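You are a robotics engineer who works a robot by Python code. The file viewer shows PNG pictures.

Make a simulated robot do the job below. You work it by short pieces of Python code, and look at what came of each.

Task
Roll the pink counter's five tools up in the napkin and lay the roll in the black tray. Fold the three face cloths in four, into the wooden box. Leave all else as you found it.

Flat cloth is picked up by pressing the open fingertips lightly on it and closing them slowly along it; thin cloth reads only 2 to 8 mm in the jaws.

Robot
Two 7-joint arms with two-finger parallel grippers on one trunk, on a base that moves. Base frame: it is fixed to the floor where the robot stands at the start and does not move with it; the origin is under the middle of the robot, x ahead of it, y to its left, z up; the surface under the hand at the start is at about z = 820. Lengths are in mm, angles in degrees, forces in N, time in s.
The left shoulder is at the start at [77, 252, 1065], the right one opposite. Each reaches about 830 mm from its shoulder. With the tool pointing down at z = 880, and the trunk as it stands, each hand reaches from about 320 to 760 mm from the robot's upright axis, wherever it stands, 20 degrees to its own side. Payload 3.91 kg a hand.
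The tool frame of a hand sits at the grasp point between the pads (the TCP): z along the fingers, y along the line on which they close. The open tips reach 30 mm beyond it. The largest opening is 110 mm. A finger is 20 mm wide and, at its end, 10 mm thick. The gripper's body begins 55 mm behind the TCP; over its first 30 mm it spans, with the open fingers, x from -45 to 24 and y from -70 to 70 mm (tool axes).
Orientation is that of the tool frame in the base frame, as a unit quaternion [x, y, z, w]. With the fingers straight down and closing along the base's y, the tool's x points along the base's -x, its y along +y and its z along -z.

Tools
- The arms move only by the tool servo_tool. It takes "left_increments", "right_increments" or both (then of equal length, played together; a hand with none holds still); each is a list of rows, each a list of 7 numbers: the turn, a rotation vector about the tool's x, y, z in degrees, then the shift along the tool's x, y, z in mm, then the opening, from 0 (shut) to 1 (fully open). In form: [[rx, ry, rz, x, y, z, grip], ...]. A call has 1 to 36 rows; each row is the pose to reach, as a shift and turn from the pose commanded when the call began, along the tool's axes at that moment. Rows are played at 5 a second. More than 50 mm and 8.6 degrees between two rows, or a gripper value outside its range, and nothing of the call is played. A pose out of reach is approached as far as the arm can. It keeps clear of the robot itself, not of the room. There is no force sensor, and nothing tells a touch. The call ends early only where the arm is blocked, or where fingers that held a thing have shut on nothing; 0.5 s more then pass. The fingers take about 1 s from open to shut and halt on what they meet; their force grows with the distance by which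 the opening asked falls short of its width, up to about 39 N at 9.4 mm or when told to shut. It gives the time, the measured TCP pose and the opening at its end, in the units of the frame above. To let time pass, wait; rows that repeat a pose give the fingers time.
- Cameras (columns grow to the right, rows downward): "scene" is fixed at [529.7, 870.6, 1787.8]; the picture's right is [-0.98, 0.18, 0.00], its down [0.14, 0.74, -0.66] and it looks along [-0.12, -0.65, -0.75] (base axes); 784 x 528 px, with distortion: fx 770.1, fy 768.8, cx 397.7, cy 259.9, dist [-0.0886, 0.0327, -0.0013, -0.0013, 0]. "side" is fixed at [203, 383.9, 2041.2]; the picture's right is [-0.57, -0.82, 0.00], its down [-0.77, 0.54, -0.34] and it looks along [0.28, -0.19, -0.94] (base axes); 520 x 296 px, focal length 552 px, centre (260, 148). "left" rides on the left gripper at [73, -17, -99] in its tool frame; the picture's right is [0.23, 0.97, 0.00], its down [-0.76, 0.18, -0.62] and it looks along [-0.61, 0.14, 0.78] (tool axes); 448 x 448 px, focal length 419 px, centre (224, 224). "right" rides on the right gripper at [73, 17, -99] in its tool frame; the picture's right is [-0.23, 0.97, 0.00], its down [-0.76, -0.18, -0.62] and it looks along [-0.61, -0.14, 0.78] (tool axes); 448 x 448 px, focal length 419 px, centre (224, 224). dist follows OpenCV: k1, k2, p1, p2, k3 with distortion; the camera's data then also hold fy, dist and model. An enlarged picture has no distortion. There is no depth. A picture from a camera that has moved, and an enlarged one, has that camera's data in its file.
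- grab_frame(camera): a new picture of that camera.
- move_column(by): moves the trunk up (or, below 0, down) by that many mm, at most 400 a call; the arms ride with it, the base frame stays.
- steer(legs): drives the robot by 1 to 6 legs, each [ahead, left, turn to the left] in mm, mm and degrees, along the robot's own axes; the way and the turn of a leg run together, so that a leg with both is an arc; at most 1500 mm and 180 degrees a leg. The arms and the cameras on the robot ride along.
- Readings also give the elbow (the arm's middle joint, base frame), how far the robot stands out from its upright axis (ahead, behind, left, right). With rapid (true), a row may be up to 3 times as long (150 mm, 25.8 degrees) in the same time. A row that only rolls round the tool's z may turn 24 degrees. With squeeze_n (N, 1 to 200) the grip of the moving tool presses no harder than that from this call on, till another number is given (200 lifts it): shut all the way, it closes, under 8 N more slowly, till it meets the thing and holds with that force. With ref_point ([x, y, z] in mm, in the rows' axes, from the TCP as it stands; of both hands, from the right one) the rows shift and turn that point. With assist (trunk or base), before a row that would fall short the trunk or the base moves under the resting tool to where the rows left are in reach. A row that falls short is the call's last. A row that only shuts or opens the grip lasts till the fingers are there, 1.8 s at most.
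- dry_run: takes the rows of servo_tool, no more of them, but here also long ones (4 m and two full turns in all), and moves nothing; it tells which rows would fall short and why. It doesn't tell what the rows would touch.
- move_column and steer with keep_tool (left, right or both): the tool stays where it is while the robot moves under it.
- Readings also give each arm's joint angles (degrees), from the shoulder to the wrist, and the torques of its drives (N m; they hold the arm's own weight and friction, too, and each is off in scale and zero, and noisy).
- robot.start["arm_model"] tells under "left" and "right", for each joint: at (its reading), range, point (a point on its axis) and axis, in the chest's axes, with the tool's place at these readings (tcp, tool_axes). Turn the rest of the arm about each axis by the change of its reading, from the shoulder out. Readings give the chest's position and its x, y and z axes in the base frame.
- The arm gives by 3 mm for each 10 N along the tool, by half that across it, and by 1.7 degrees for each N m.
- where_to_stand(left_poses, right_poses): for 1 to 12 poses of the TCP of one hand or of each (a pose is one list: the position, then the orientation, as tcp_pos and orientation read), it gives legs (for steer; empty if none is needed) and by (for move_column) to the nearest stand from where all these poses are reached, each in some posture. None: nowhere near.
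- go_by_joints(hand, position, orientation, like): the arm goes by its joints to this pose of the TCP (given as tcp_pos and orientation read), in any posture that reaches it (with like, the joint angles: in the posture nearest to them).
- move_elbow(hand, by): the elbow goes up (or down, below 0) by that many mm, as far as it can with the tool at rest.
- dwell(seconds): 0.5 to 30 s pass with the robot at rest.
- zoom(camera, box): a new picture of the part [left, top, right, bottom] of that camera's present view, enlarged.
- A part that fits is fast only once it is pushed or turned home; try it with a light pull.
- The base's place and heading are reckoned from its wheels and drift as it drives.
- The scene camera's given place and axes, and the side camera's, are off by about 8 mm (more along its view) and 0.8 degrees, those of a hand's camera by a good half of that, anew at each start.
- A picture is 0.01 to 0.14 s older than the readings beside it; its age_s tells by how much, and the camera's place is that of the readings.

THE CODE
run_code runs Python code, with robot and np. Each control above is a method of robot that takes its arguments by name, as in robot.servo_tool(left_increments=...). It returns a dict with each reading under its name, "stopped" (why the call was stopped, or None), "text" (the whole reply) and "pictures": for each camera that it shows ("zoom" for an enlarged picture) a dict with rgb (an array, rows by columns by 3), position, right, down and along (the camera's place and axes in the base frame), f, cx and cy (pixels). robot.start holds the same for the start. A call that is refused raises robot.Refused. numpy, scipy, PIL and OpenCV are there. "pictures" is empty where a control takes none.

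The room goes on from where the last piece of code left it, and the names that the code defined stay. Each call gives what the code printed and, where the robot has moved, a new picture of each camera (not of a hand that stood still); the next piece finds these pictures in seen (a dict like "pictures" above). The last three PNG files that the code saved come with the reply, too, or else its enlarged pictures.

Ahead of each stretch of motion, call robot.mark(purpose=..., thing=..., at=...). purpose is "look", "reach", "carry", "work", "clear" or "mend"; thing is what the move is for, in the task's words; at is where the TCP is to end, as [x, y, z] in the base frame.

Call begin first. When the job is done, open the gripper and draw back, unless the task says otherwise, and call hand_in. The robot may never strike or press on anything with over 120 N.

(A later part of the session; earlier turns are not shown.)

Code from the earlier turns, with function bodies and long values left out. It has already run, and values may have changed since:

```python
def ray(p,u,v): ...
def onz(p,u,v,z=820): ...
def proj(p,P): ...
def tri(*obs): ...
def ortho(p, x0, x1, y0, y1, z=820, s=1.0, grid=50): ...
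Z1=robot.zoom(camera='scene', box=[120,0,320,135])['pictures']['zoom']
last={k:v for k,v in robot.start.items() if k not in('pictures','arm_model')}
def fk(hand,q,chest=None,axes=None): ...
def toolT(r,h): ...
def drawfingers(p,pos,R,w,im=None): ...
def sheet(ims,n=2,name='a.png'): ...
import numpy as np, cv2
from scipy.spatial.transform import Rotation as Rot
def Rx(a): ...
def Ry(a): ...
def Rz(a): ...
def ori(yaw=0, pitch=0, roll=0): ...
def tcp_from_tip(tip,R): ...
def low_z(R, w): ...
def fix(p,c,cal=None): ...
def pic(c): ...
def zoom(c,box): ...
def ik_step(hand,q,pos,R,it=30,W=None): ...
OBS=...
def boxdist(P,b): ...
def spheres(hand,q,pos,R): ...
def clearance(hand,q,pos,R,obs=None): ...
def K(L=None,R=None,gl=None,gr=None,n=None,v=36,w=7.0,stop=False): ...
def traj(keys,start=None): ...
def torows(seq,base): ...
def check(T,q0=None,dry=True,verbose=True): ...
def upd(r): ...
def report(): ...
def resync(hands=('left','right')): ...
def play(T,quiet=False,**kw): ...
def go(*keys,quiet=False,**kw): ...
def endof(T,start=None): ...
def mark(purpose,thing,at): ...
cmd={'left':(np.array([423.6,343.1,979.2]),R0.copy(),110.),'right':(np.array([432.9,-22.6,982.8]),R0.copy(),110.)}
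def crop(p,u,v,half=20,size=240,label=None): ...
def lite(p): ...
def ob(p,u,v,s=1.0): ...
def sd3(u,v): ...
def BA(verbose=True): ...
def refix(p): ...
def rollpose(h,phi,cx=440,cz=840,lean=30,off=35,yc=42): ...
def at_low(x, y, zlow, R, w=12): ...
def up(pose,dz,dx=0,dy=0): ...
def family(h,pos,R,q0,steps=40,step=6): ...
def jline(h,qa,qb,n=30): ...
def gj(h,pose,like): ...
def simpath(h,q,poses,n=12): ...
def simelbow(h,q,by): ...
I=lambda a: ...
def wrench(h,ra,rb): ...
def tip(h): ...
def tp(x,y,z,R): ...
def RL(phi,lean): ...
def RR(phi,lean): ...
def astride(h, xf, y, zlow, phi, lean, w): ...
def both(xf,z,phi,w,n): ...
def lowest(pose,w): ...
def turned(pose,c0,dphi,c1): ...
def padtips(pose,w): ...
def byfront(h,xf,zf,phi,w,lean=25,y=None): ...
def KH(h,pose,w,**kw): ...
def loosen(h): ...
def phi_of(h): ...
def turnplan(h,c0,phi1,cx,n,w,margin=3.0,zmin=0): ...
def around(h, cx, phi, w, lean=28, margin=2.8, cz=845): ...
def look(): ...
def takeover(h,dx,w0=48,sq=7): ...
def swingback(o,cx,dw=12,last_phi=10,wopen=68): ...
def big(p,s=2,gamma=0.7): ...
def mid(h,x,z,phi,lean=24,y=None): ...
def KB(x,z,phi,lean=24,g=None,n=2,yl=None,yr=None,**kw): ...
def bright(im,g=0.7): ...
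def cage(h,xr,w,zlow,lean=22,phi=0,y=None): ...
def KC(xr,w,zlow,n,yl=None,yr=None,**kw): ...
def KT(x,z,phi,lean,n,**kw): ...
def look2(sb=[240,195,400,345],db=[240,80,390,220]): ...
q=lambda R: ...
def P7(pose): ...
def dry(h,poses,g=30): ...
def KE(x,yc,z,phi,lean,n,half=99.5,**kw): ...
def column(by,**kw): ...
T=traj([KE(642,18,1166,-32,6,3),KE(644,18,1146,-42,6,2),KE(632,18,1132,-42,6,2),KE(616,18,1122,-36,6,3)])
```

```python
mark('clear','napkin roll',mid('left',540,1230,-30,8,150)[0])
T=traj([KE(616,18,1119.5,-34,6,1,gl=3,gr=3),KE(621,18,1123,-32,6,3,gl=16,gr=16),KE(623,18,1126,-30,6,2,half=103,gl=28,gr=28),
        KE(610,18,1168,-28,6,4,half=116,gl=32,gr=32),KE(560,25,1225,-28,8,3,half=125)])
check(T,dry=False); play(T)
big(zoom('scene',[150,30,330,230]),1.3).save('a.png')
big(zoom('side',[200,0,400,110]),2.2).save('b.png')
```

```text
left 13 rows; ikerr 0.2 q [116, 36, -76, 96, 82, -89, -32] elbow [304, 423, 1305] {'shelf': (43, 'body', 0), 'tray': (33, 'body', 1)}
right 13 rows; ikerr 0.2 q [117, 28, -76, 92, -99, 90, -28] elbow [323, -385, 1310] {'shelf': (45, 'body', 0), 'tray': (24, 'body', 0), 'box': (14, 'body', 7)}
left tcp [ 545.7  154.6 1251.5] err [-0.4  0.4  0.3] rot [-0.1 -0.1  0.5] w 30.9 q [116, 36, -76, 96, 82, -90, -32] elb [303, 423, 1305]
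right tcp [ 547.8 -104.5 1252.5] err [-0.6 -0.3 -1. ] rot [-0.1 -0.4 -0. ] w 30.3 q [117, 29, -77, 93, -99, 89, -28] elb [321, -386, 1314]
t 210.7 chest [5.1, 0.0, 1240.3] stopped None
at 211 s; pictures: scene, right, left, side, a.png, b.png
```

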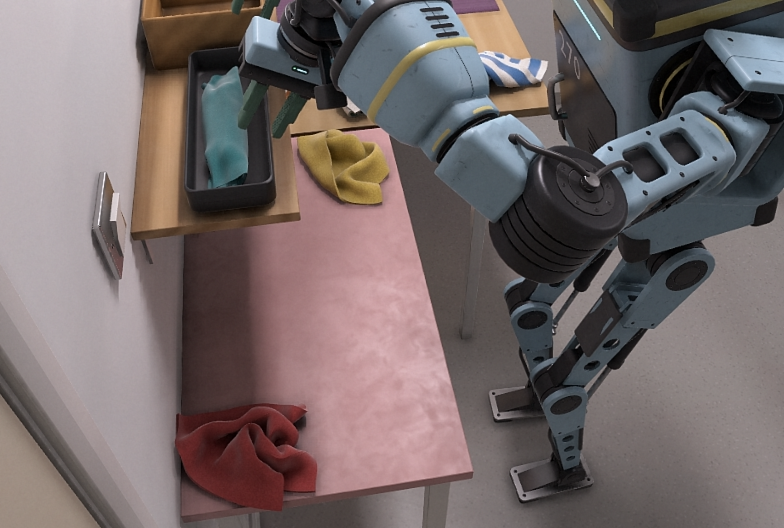

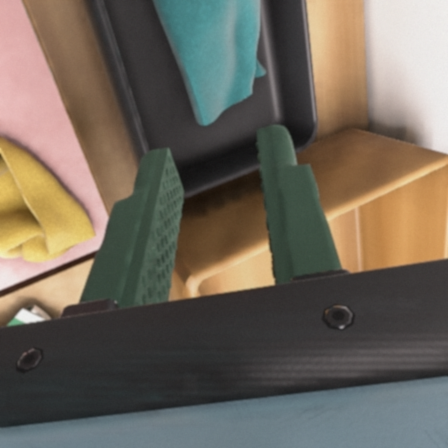

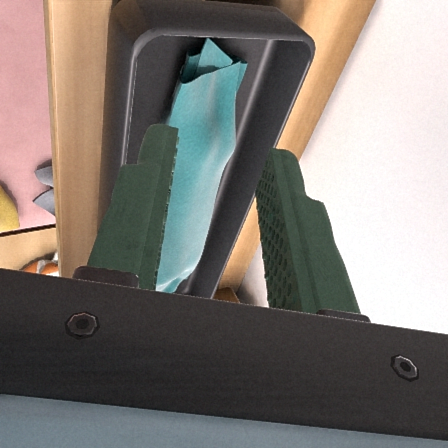

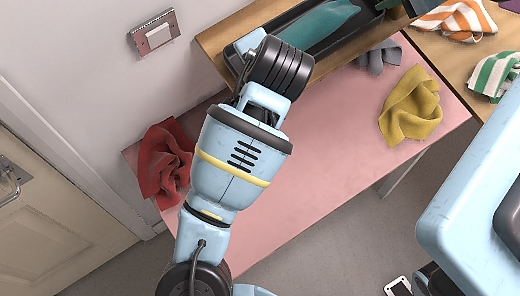

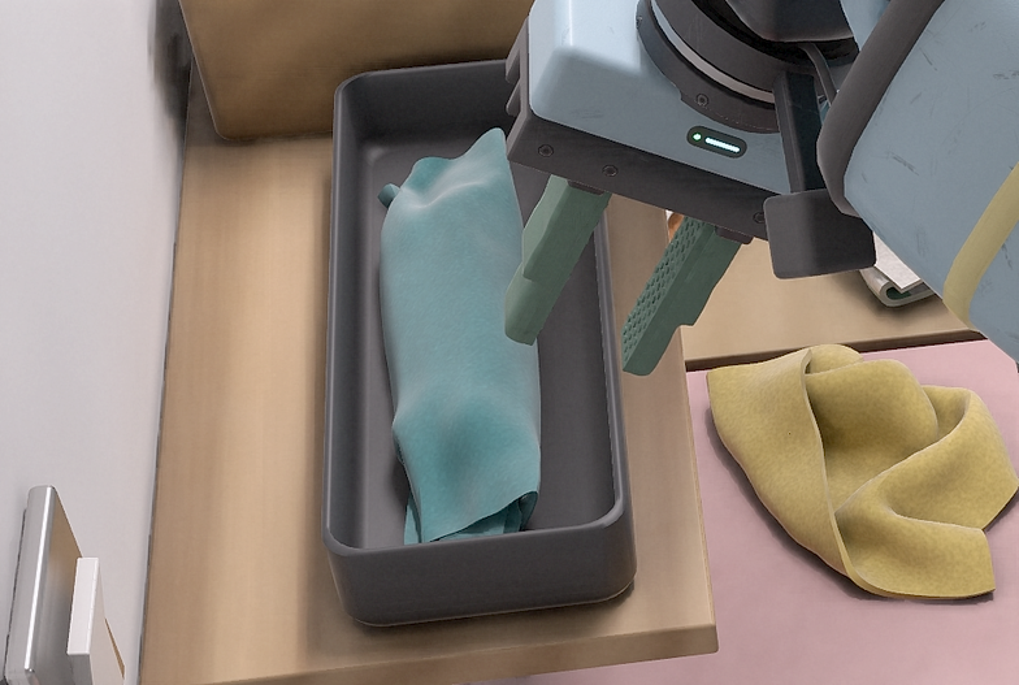

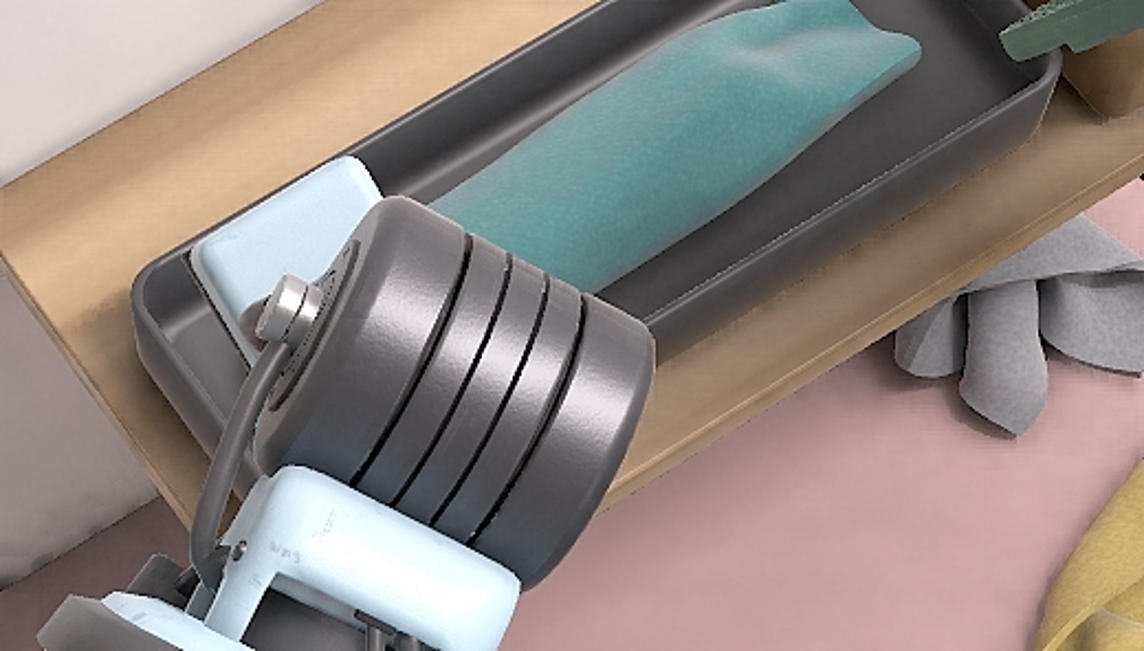

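```python
Zr=zoom('scene',[165,390,335,520]); Zr2=zoom('side',[115,105,225,215])
sheet([bright(ortho(Zr,520,770,230,470,z=826,s=3.5,grid=20),0.6),bright(ortho(Zr2,520,770,230,470,z=826,s=3.5,grid=20),0.6)],2,'a.png')
big(zoom('side',[400,0,520,110]),2.4,0.9).save('b.png')
big(zoom('side',[345,25,455,155]),2.4,0.9).save('c.png')
```

```text
at 211 s; pictures: a.png, b.png, c.png
```

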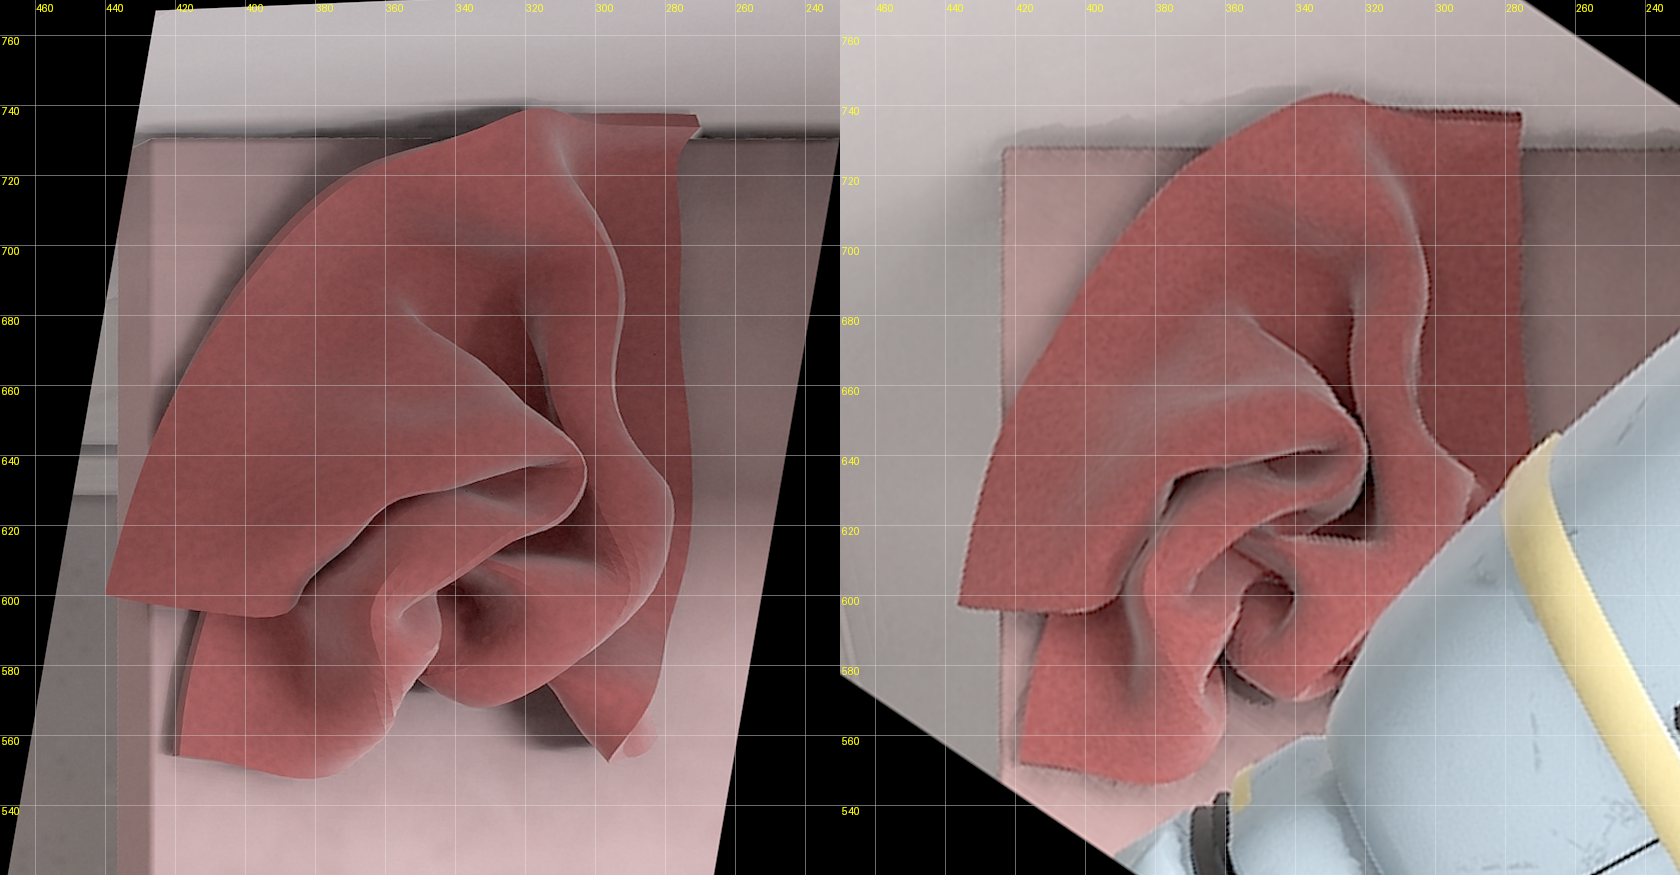

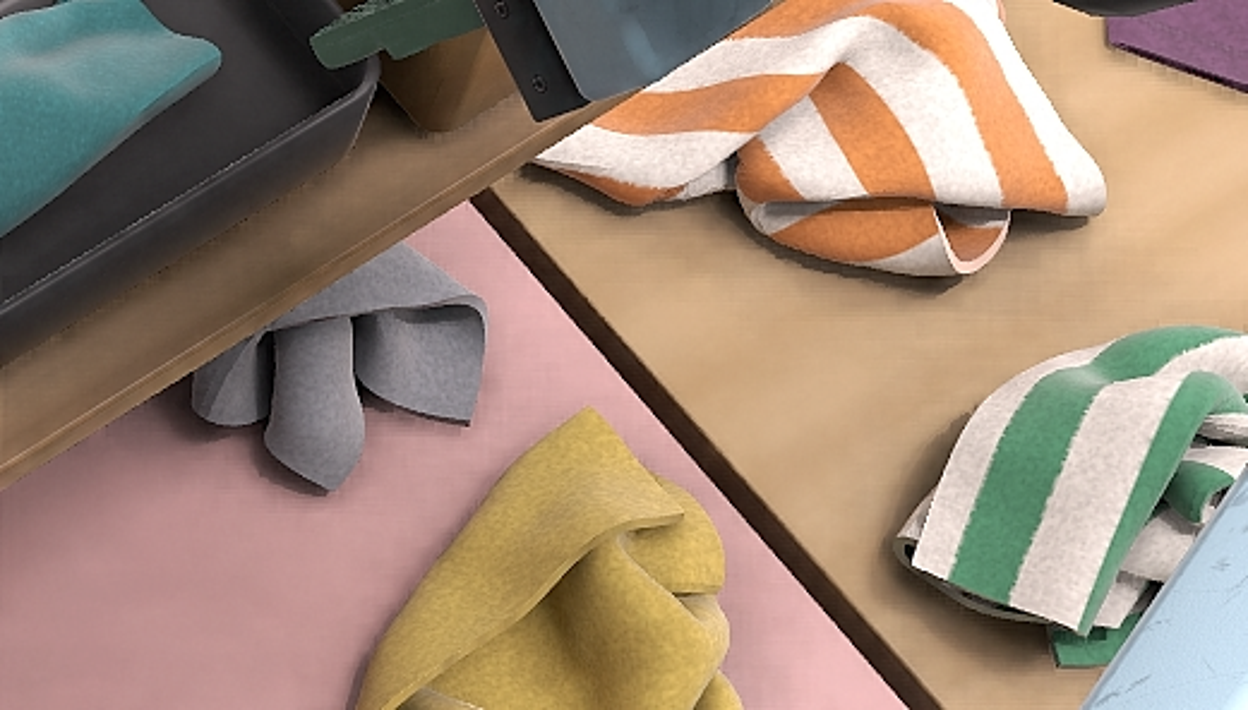

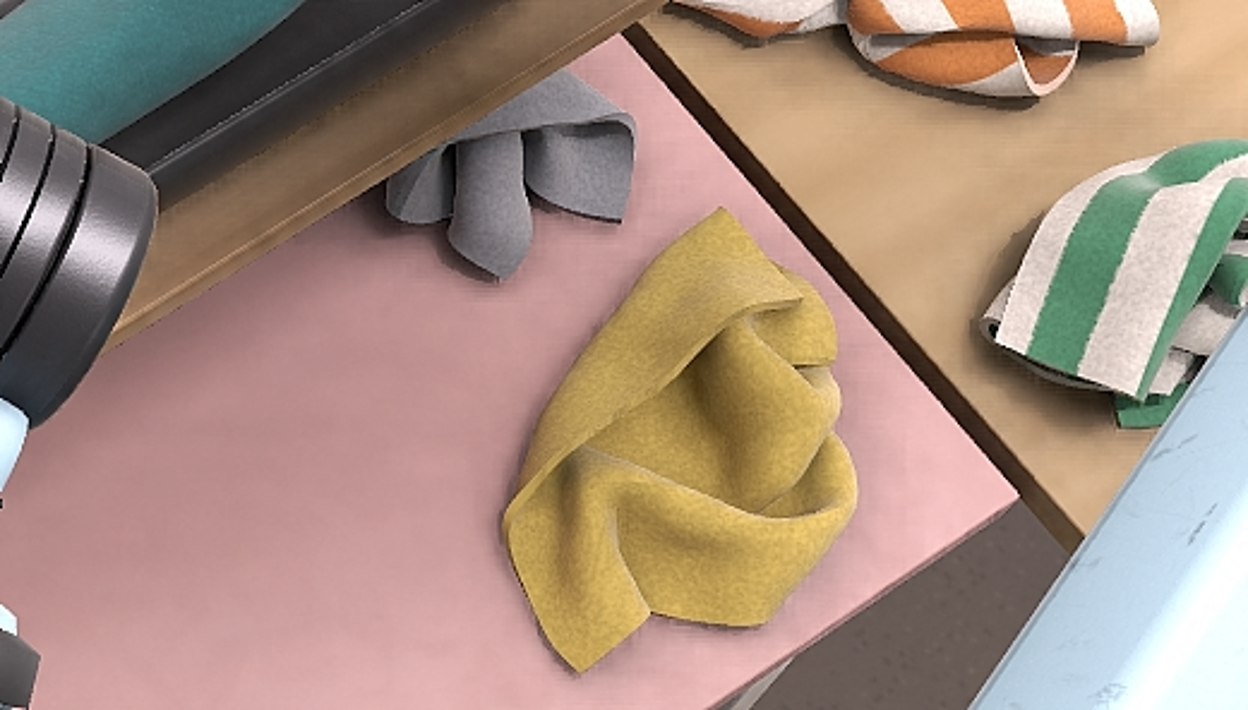

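```python
Z1f=fix(Z1,'scene')
print('floor far edge',onz(Z1f,175,38,1112),onz(Z1f,530,20,1112))
print('rim near corners',onz(Z1f,90,75,1194),onz(Z1f,562,35,1194),'inner',onz(Z1f,110,70,1194),onz(Z1f,545,33,1194))
print('base corners',onz(Z1f,147,274,1106),onz(Z1f,590,235,1106))
pr_=pic('right')
print('right cam rim corner',onz(pr_,192,290,1196),onz(pr_,447,158,1196),'base far',onz(pr_,358,128,1108))
bright(ortho(Z1f,500,780,-400,-140,z=1112,s=3,grid=20)).save('a.png')
def o2(im_x,im_y,x1,y1,s): return x1-im_y/s, y1-im_x/s
def rayfrom(p,x,y,z): u,v=proj(p,[x,y,z])[0]; return (p,u,v)
for n,a,b in (('C3',(180,756),(1020-840,763)),('C2',(106,595),(958-840,604)),('C1',(700,128),(1521-840,122))):
    print(n,tri(rayfrom(Zr,*o2(*a,770,470,3.5),826),rayfrom(Zr2,*o2(*b,770,470,3.5),826)))
```

```text
floor far edge [ 711.9 -333.9 1112. ] [ 558.5 -323.2 1112. ]
rim near corners [ 719.4 -164.9 1194. ] [ 542.6 -164.  1194. ] inner [ 712.1 -167.3 1194. ] [ 548.9 -166.6 1194. ]
base corners [ 718.8 -164.6 1106. ] [ 542.7 -162.3 1106. ]
right cam rim corner [ 542.8 -168.  1196. ] [ 715.4 -164.2 1196. ] base far [ 725.5 -165.5 1108. ]
C3 (array([553.3, 418.2, 824.3]), [0.9, 0.9])
C2 (array([600.3, 436.4, 818.3]), [0.4, 0.4])
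C1 (array([731.1, 276.2, 835.7]), [0.2, 0.2])
at 211 s; pictures: a.png
```

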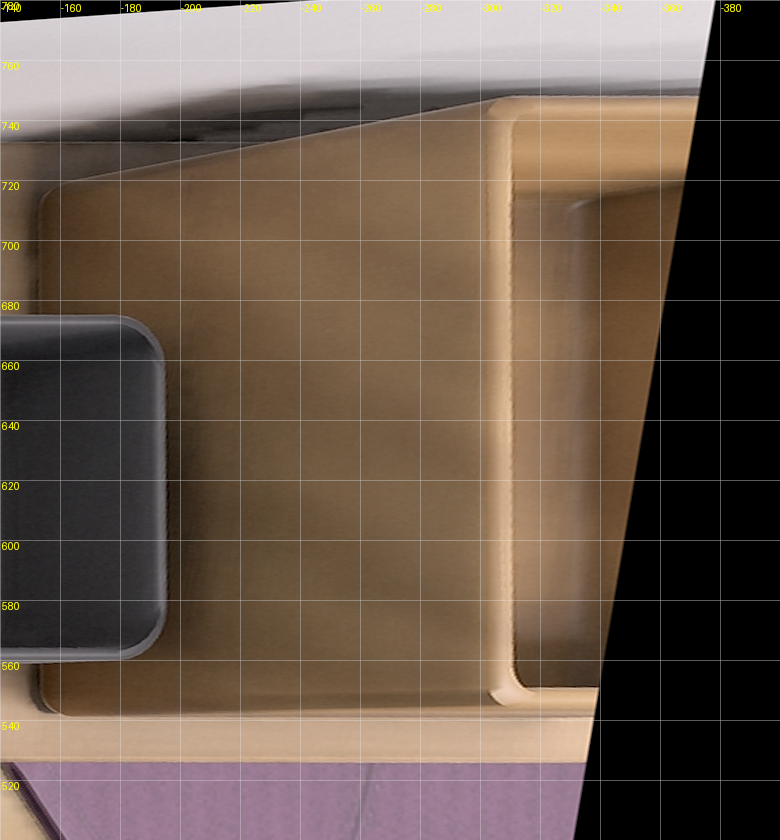

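```python
OBS['tray']=([552,-141,1105],[664,168,1148]); OBS['box']=([541,-340,1105],[721,-161,1195])
def cornerpose(tipxy,yaw,sgn,w,out,zlow,pitch=0,tilt=3.5):
    # sgn: +1 if the tool's +y points into the cloth; outer pad 'out' mm beyond the corner; outer finger tilted lower
    R=ori(yaw,pitch); d=sgn*R[:,1]
    R=Rot.from_rotvec(np.cross(d,[0,0,1.])*np.radians(tilt)).as_matrix()@R
    c=np.array(tipxy)+d[:2]*(w/2-out)
    return at_low(c[0],c[1],zlow,R,w)
pc=cornerpose([553.3,418.2],-140,1,34,3,819.0)
print(pc[0],pc[0]+pc[1]@[0,17,30],pc[0]+pc[1]@[0,-17,30])
Rw=RR(0,55); wait_R=tp(425,-90,985,Rw)
mark('reach','red face cloth',pc[0])
T=traj([K(L=tp(500,270,1185,ori(-105,0)@Rx(0)),R=tp(455,-110,1200,RR(-18,20)),n=4),K(L=tp(535,390,1000,ori(-128,0)),R=tp(420,-100,1080,RR(-5,42)),gl=34,gr=45,n=6),K(L=up(pc,26),R=wait_R,n=5)])
check(T); play(T)
sheet([bright(ortho(pic('left'),520,640,340,460,z=823,s=5,grid=10)),big(pic('left'),1.3)],2,'a.png')
```

```text
[561.1 408.9 850.5] [573.2 394.5 821.6] [551.4 420.5 819.5]
left 17 rows; ikerr 0.0 q [86, 46, -90, 62, 87, -70, -124] elbow [264, 472, 1159] {}
right 17 rows; ikerr 0.0 q [69, 52, -68, 109, -71, 50, -52] elbow [217, -499, 1119] {'shelf': (32, 'body', 15), 'box': (50, 'body', 14)}
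dry: every row is in reach
left tcp [560.1 408.7 876.6] err [-1.  -0.2  0.1] rot [-0.2  0.4  0.3] w 33.7 q [87, 46, -93, 62, 89, -69, -124] elb [266, 472, 1164]
right tcp [ 425.7 -115.  1000.4] err [ 0.7 -0.4 -1.8] rot [ 0.  -0.1 -0. ] w 46.2 q [69, 52, -68, 109, -71, 50, -53] elb [217, -498, 1117]
t 214.6 chest [5.4, -0.1, 1240.1] stopped None
at 215 s; pictures: scene, right, left, side, a.png
```

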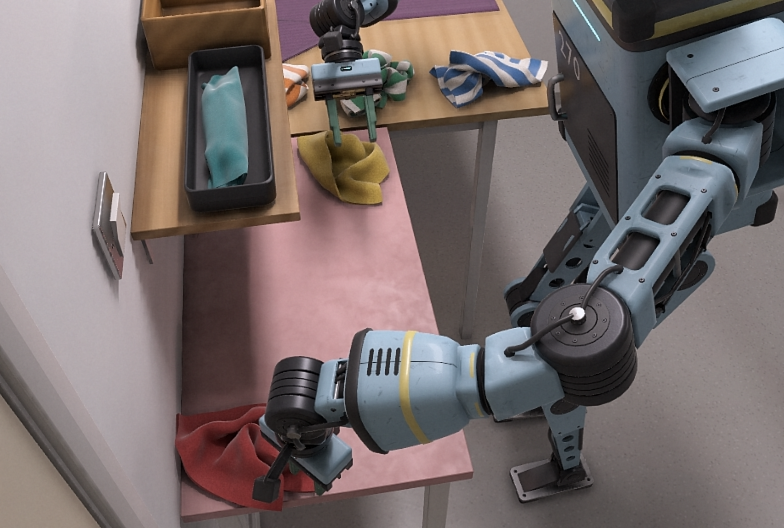

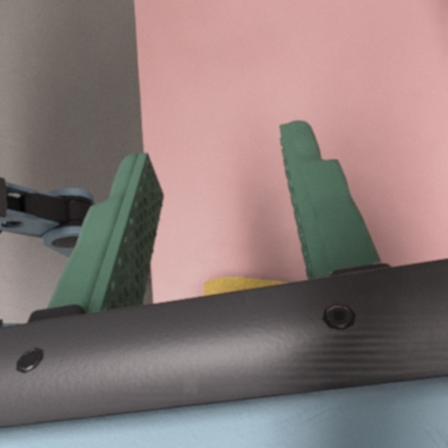

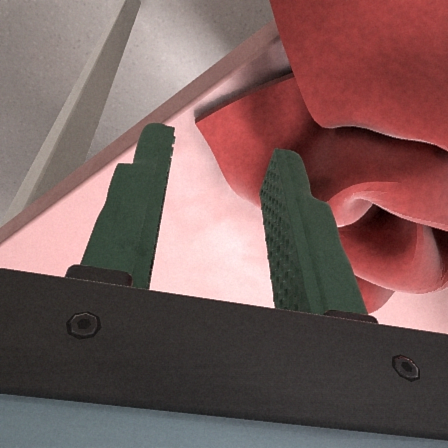

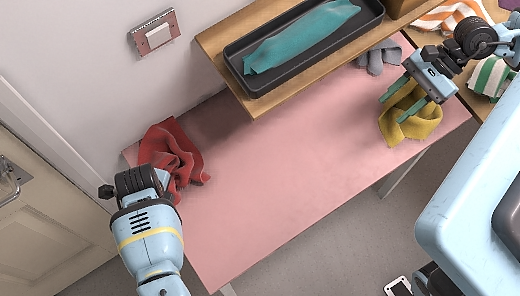

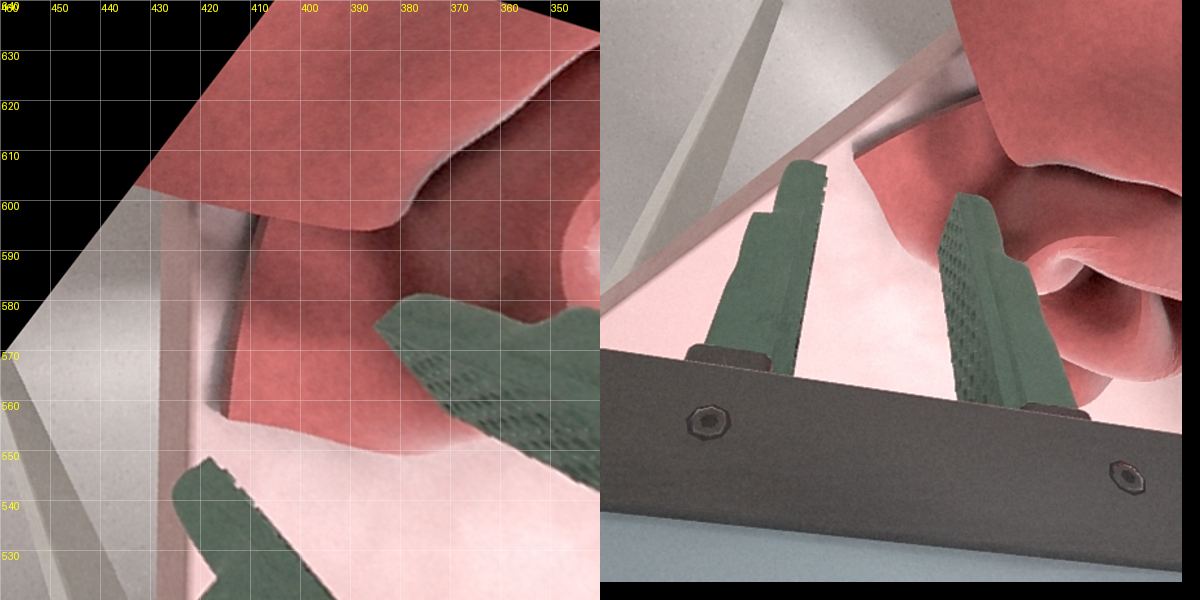

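```python
pc=cornerpose([556.5,415.5],-140,1,34,3,819.0)
go(K(L=up(pc,5),n=2),K(L=pc,n=2,stop=True))
go(K(L=up(pc,0.5),gl=0,n=8,stop=True),K(n=1),squeeze_n=30)
big(zoom('left',[110,30,370,290]),1.5).save('a.png')
```

```text
left tcp [563.5 406.1 852.1] err [-0.8 -0.1  1.6] rot [-0.2  0.1  0.3] w 33.7 q [85, 44, -93, 58, 89, -67, -126] elb [271, 461, 1151]
right tcp [ 425.3 -115.3 1000.2] err [ 0.3 -0.7 -2. ] rot [ 0.  -0.1 -0. ] w 46.2 q [69, 52, -68, 109, -71, 50, -52] elb [217, -498, 1117]
t 215.7 chest [4.9, -0.3, 1240.1] stopped None
left tcp [563.9 406.1 853.2] err [-0.4 -0.1  2.2] rot [-0.2  0.   0.2] w 4.4 q [85, 44, -93, 58, 89, -67, -126] elb [271, 461, 1151]
right tcp [ 425.3 -115.4 1000.3] err [ 0.3 -0.8 -1.9] rot [ 0.  -0.1 -0. ] w 46.2 q [69, 52, -68, 109, -71, 50, -52] elb [217, -498, 1117]
t 223.3 chest [5.1, -0.4, 1240.0] stopped None
at 223 s; pictures: scene, left, side, a.png
```

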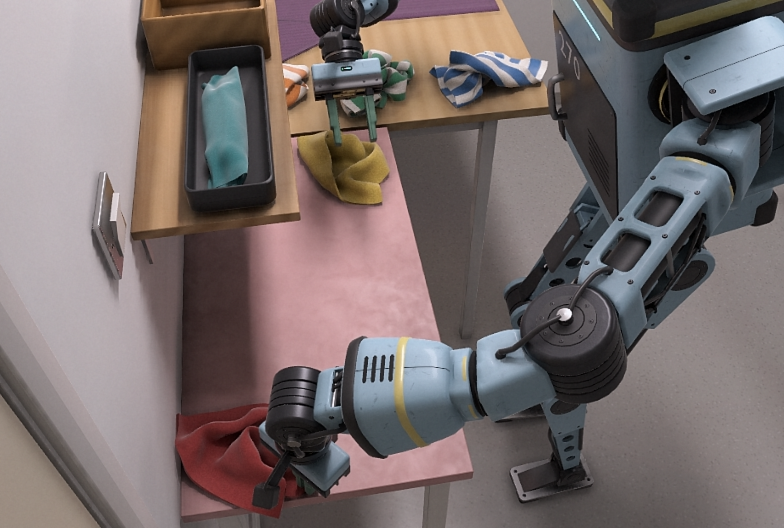

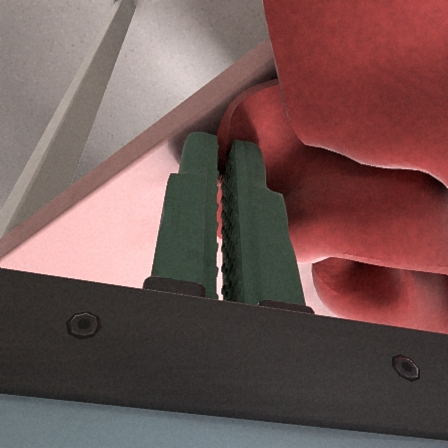

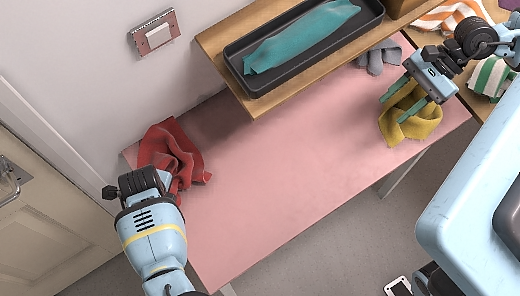

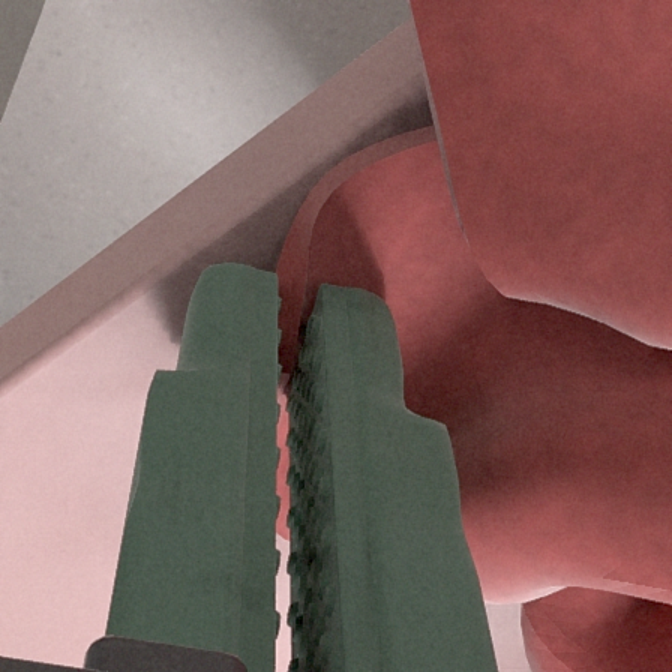

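```python
mark('carry','red face cloth',tp(430,190,1185,RL(-12,20))[0])
T=traj([K(L=tp(552,392,880,ori(-136,2)),n=3),K(L=tp(505,335,1030,ori(-115,10)),n=5),K(L=tp(450,240,1160,RL(-10,18)),n=5),K(L=tp(432,195,1188,RL(-12,20)),n=3),K(n=3)])
check(T); play(T)
big(zoom('scene',[250,90,470,400]),1.3).save('a.png')
```

```text
left 19 rows; ikerr 0.1 q [116, 56, -78, 115, 106, -84, -30] elbow [227, 512, 1289] {}
dry: every row is in reach
left tcp [ 425.4  205.  1215.4] err [-0.7 -0.3 -0.2] rot [-0.   0.   0.4] w 2.4 q [118, 56, -80, 115, 107, -84, -30] elb [225, 513, 1293]
right tcp [ 425.5 -115.1 1000.2] err [ 0.5 -0.5 -2. ] rot [ 0.  -0.1 -0. ] w 46.2 q [69, 52, -68, 109, -71, 50, -52] elb [217, -498, 1117]
t 227.2 chest [5.2, -0.1, 1240.2] stopped None
at 227 s; pictures: scene, left, side, a.png
```

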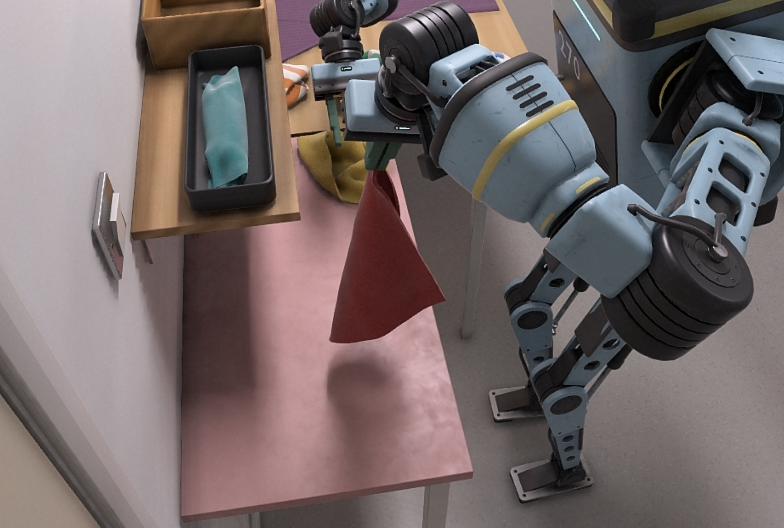

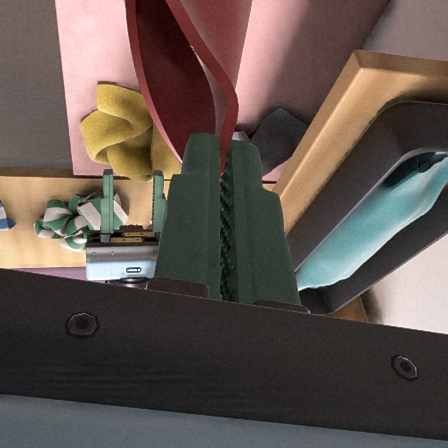

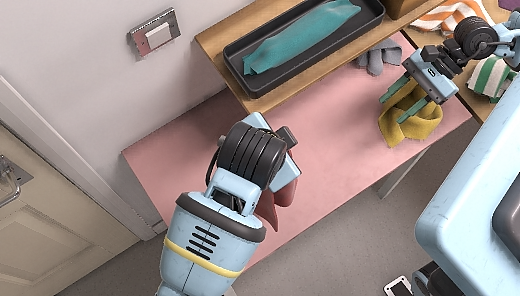

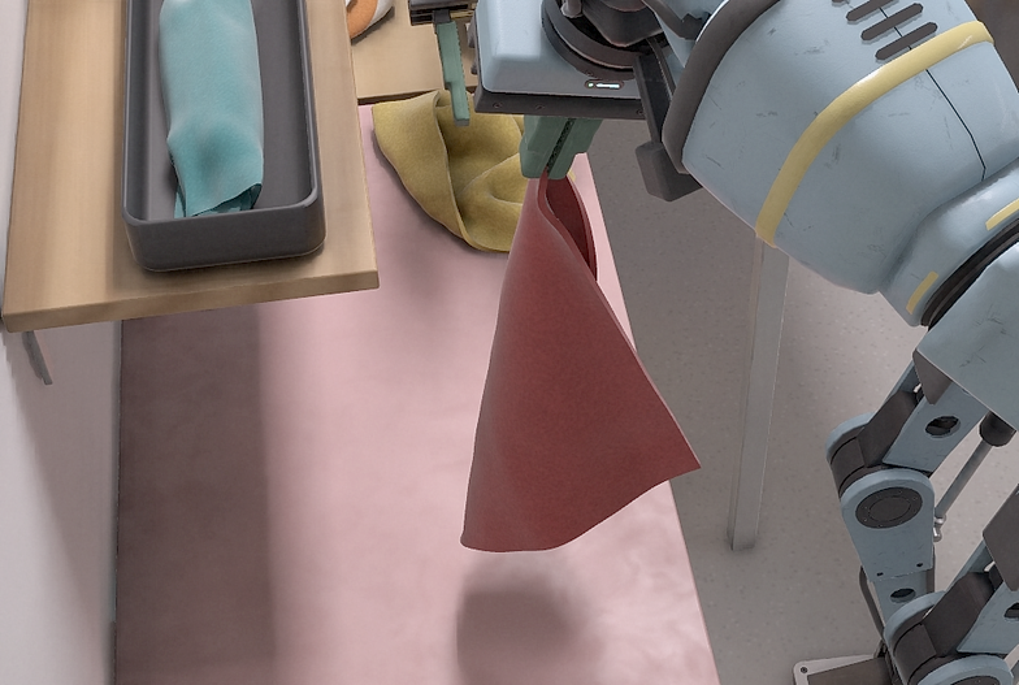

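```python
Zs=zoom('scene',[310,160,470,360]); Zd=zoom('side',[235,165,325,245])
big(Zs,1.5).save('a.png'); big(Zd,2.5).save('b.png'); big(zoom('left',[100,0,300,200]),1.5).save('c.png')
```

```text
at 231 s; pictures: a.png, b.png, c.png
```

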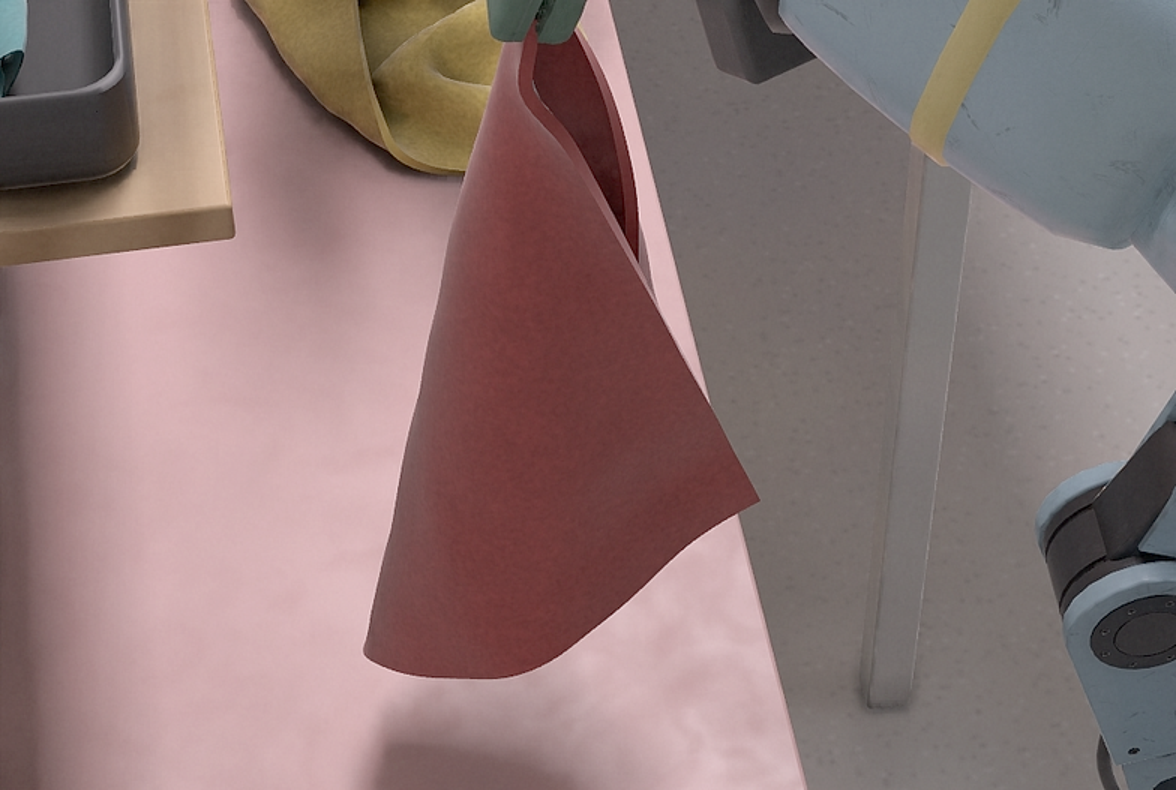

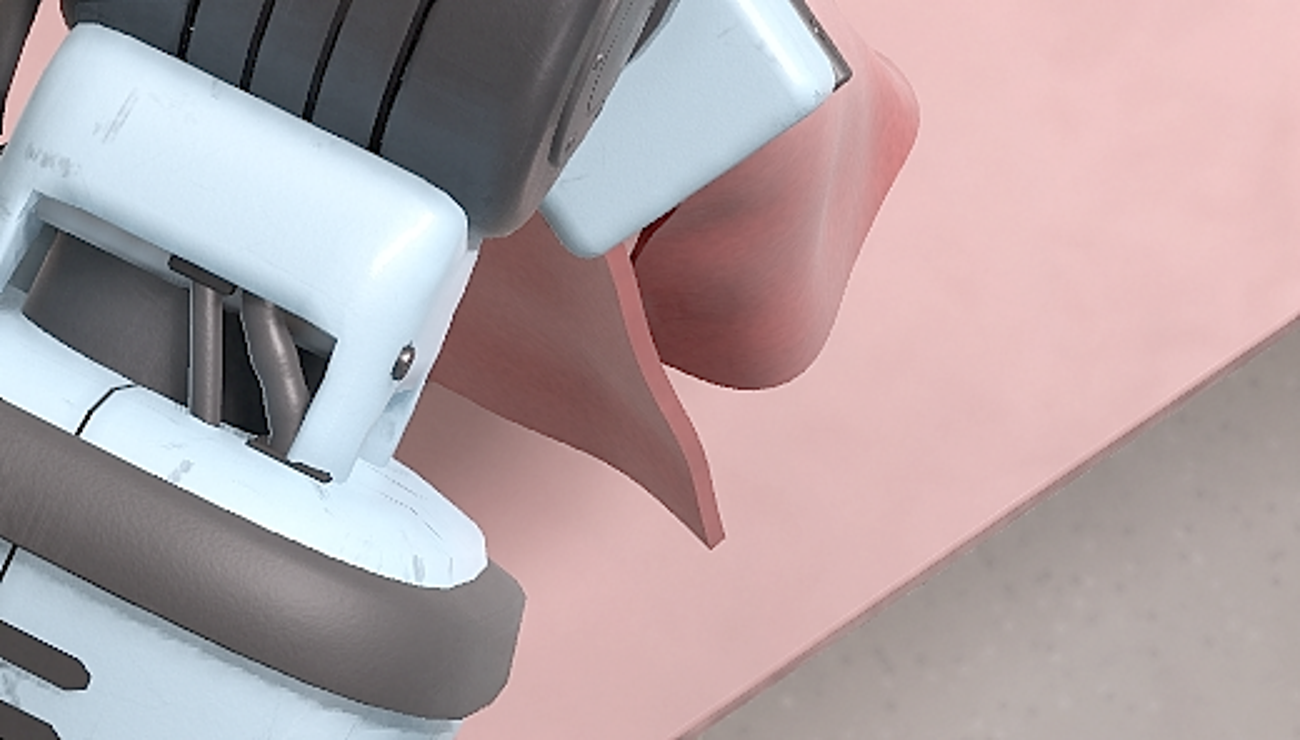

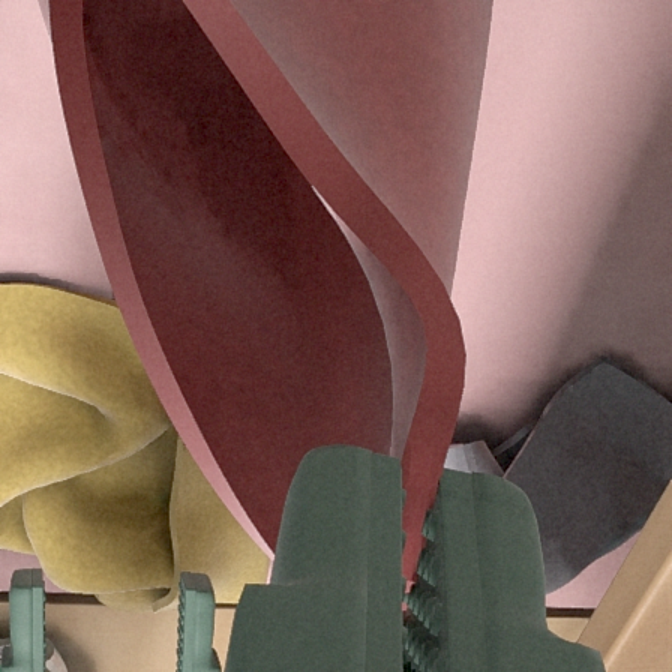

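```python
def zo(p,u,v,s): return (p,(u+.5)/s-.5,(v+.5)/s-.5)
def polyray(pa,uva,pb,poly):
    # point on a curve: ray of picture a against a polyline in picture b
    best=None; poly=np.array(poly,float)
    for i in range(len(poly)-1):
        for t in np.linspace(0,1,21):
            uv=poly[i]*(1-t)+poly[i+1]*t; X,e=tri(uva,(pb[0],(uv[0]+.5)/pb[1]-.5,(uv[1]+.5)/pb[1]-.5))
            if best is None or e[0]<best[1][0]: best=(X,e)
    return best
C,e=tri(zo(Zs,759,499,1.5),zo(Zd,716,545,2.5)); print('corner',C,e,'dist to tip',np.linalg.norm(C-tip('left')))
up_edge=[(716,545),(705,480),(685,425),(650,365),(632,300),(618,250)]
lo_edge=[(711,548),(660,500),(600,457),(520,425),(430,380)]
for uv in((735,452),(710,405),(680,345),(655,298)): print('up',polyray(Zs,zo(Zs,*uv,1.5),(Zd,2.5),up_edge))
for uv in((730,518),(700,538),(660,575),(600,628)): print('lo',polyray(Zs,zo(Zs,*uv,1.5),(Zd,2.5),lo_edge))
```

```text
corner [354.9 218.9 968.9] [5.2, 5.2] dist to tip 233.51361764330096
up (array([369. , 217. , 997.5]), [0.1, 0.1])
up (array([ 378.9,  220.2, 1027.1]), [0.0, 0.0])
up (array([ 389.4,  219.9, 1058.1]), [0.1, 0.1])
up (array([ 395.7,  219.6, 1079.9]), [2.3, 2.3])
lo (array([372.9, 230.7, 979.3]), [0.1, 0.1])
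lo (array([384. , 235.7, 976.7]), [0.1, 0.1])
lo (array([399.6, 244.2, 970.5]), [0.1, 0.1])
lo (array([419.5, 248.7, 950. ]), [1.6, 1.6])
at 231 s; pictures: none, as the robot has not moved
```

```python
def LS(phi,lean,a): return RL(phi,lean)@Rz(-a)
Rg=RR(0,84)
mark('reach','red face cloth',tp(405,90,985,Rg)[0])
T=traj([K(L=tp(450,160,1192,LS(-12,18,30)),R=tp(415,-40,985,RR(0,72)),n=5),K(L=tp(460,128,1194,LS(-12,16,60)),R=tp(405,15,985,Rg),gr=45,n=5),K(n=4)])
check(T); play(T)
Zs=zoom('scene',[290,100,450,310]); Zd=zoom('side',[260,110,380,220]); Pr=pic('right')
big(Zs,1.5).save('a.png'); big(Zd,2.5).save('b.png'); big(Pr,1.5).save('c.png')
```

```text
left 14 rows; ikerr 0.2 q [123, 42, -86, 107, 105, -82, 35] elbow [275, 453, 1328] {}
right 14 rows; ikerr 0.0 q [49, 37, -58, 103, -53, 38, -79] elbow [200, -434, 1017] {'shelf': (36, 'body', 0)}
dry: every row is in reach
left tcp [ 453.8  135.7 1221.8] err [-0.2 -0.6 -0.4] rot [ 0.1 -0.   0.1] w 2.4 q [123, 42, -86, 107, 105, -83, 36] elb [276, 453, 1326]
right tcp [405.8 -15.5 986.3] err [ 0.8 -0.7 -1.8] rot [-0.3 -0.2 -0.1] w 46.2 q [48, 37, -58, 103, -54, 39, -79] elb [199, -434, 1015]
t 234.5 chest [5.5, -0.1, 1239.8] stopped None
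at 235 s; pictures: scene, right, left, side, a.png, b.png, c.png
```

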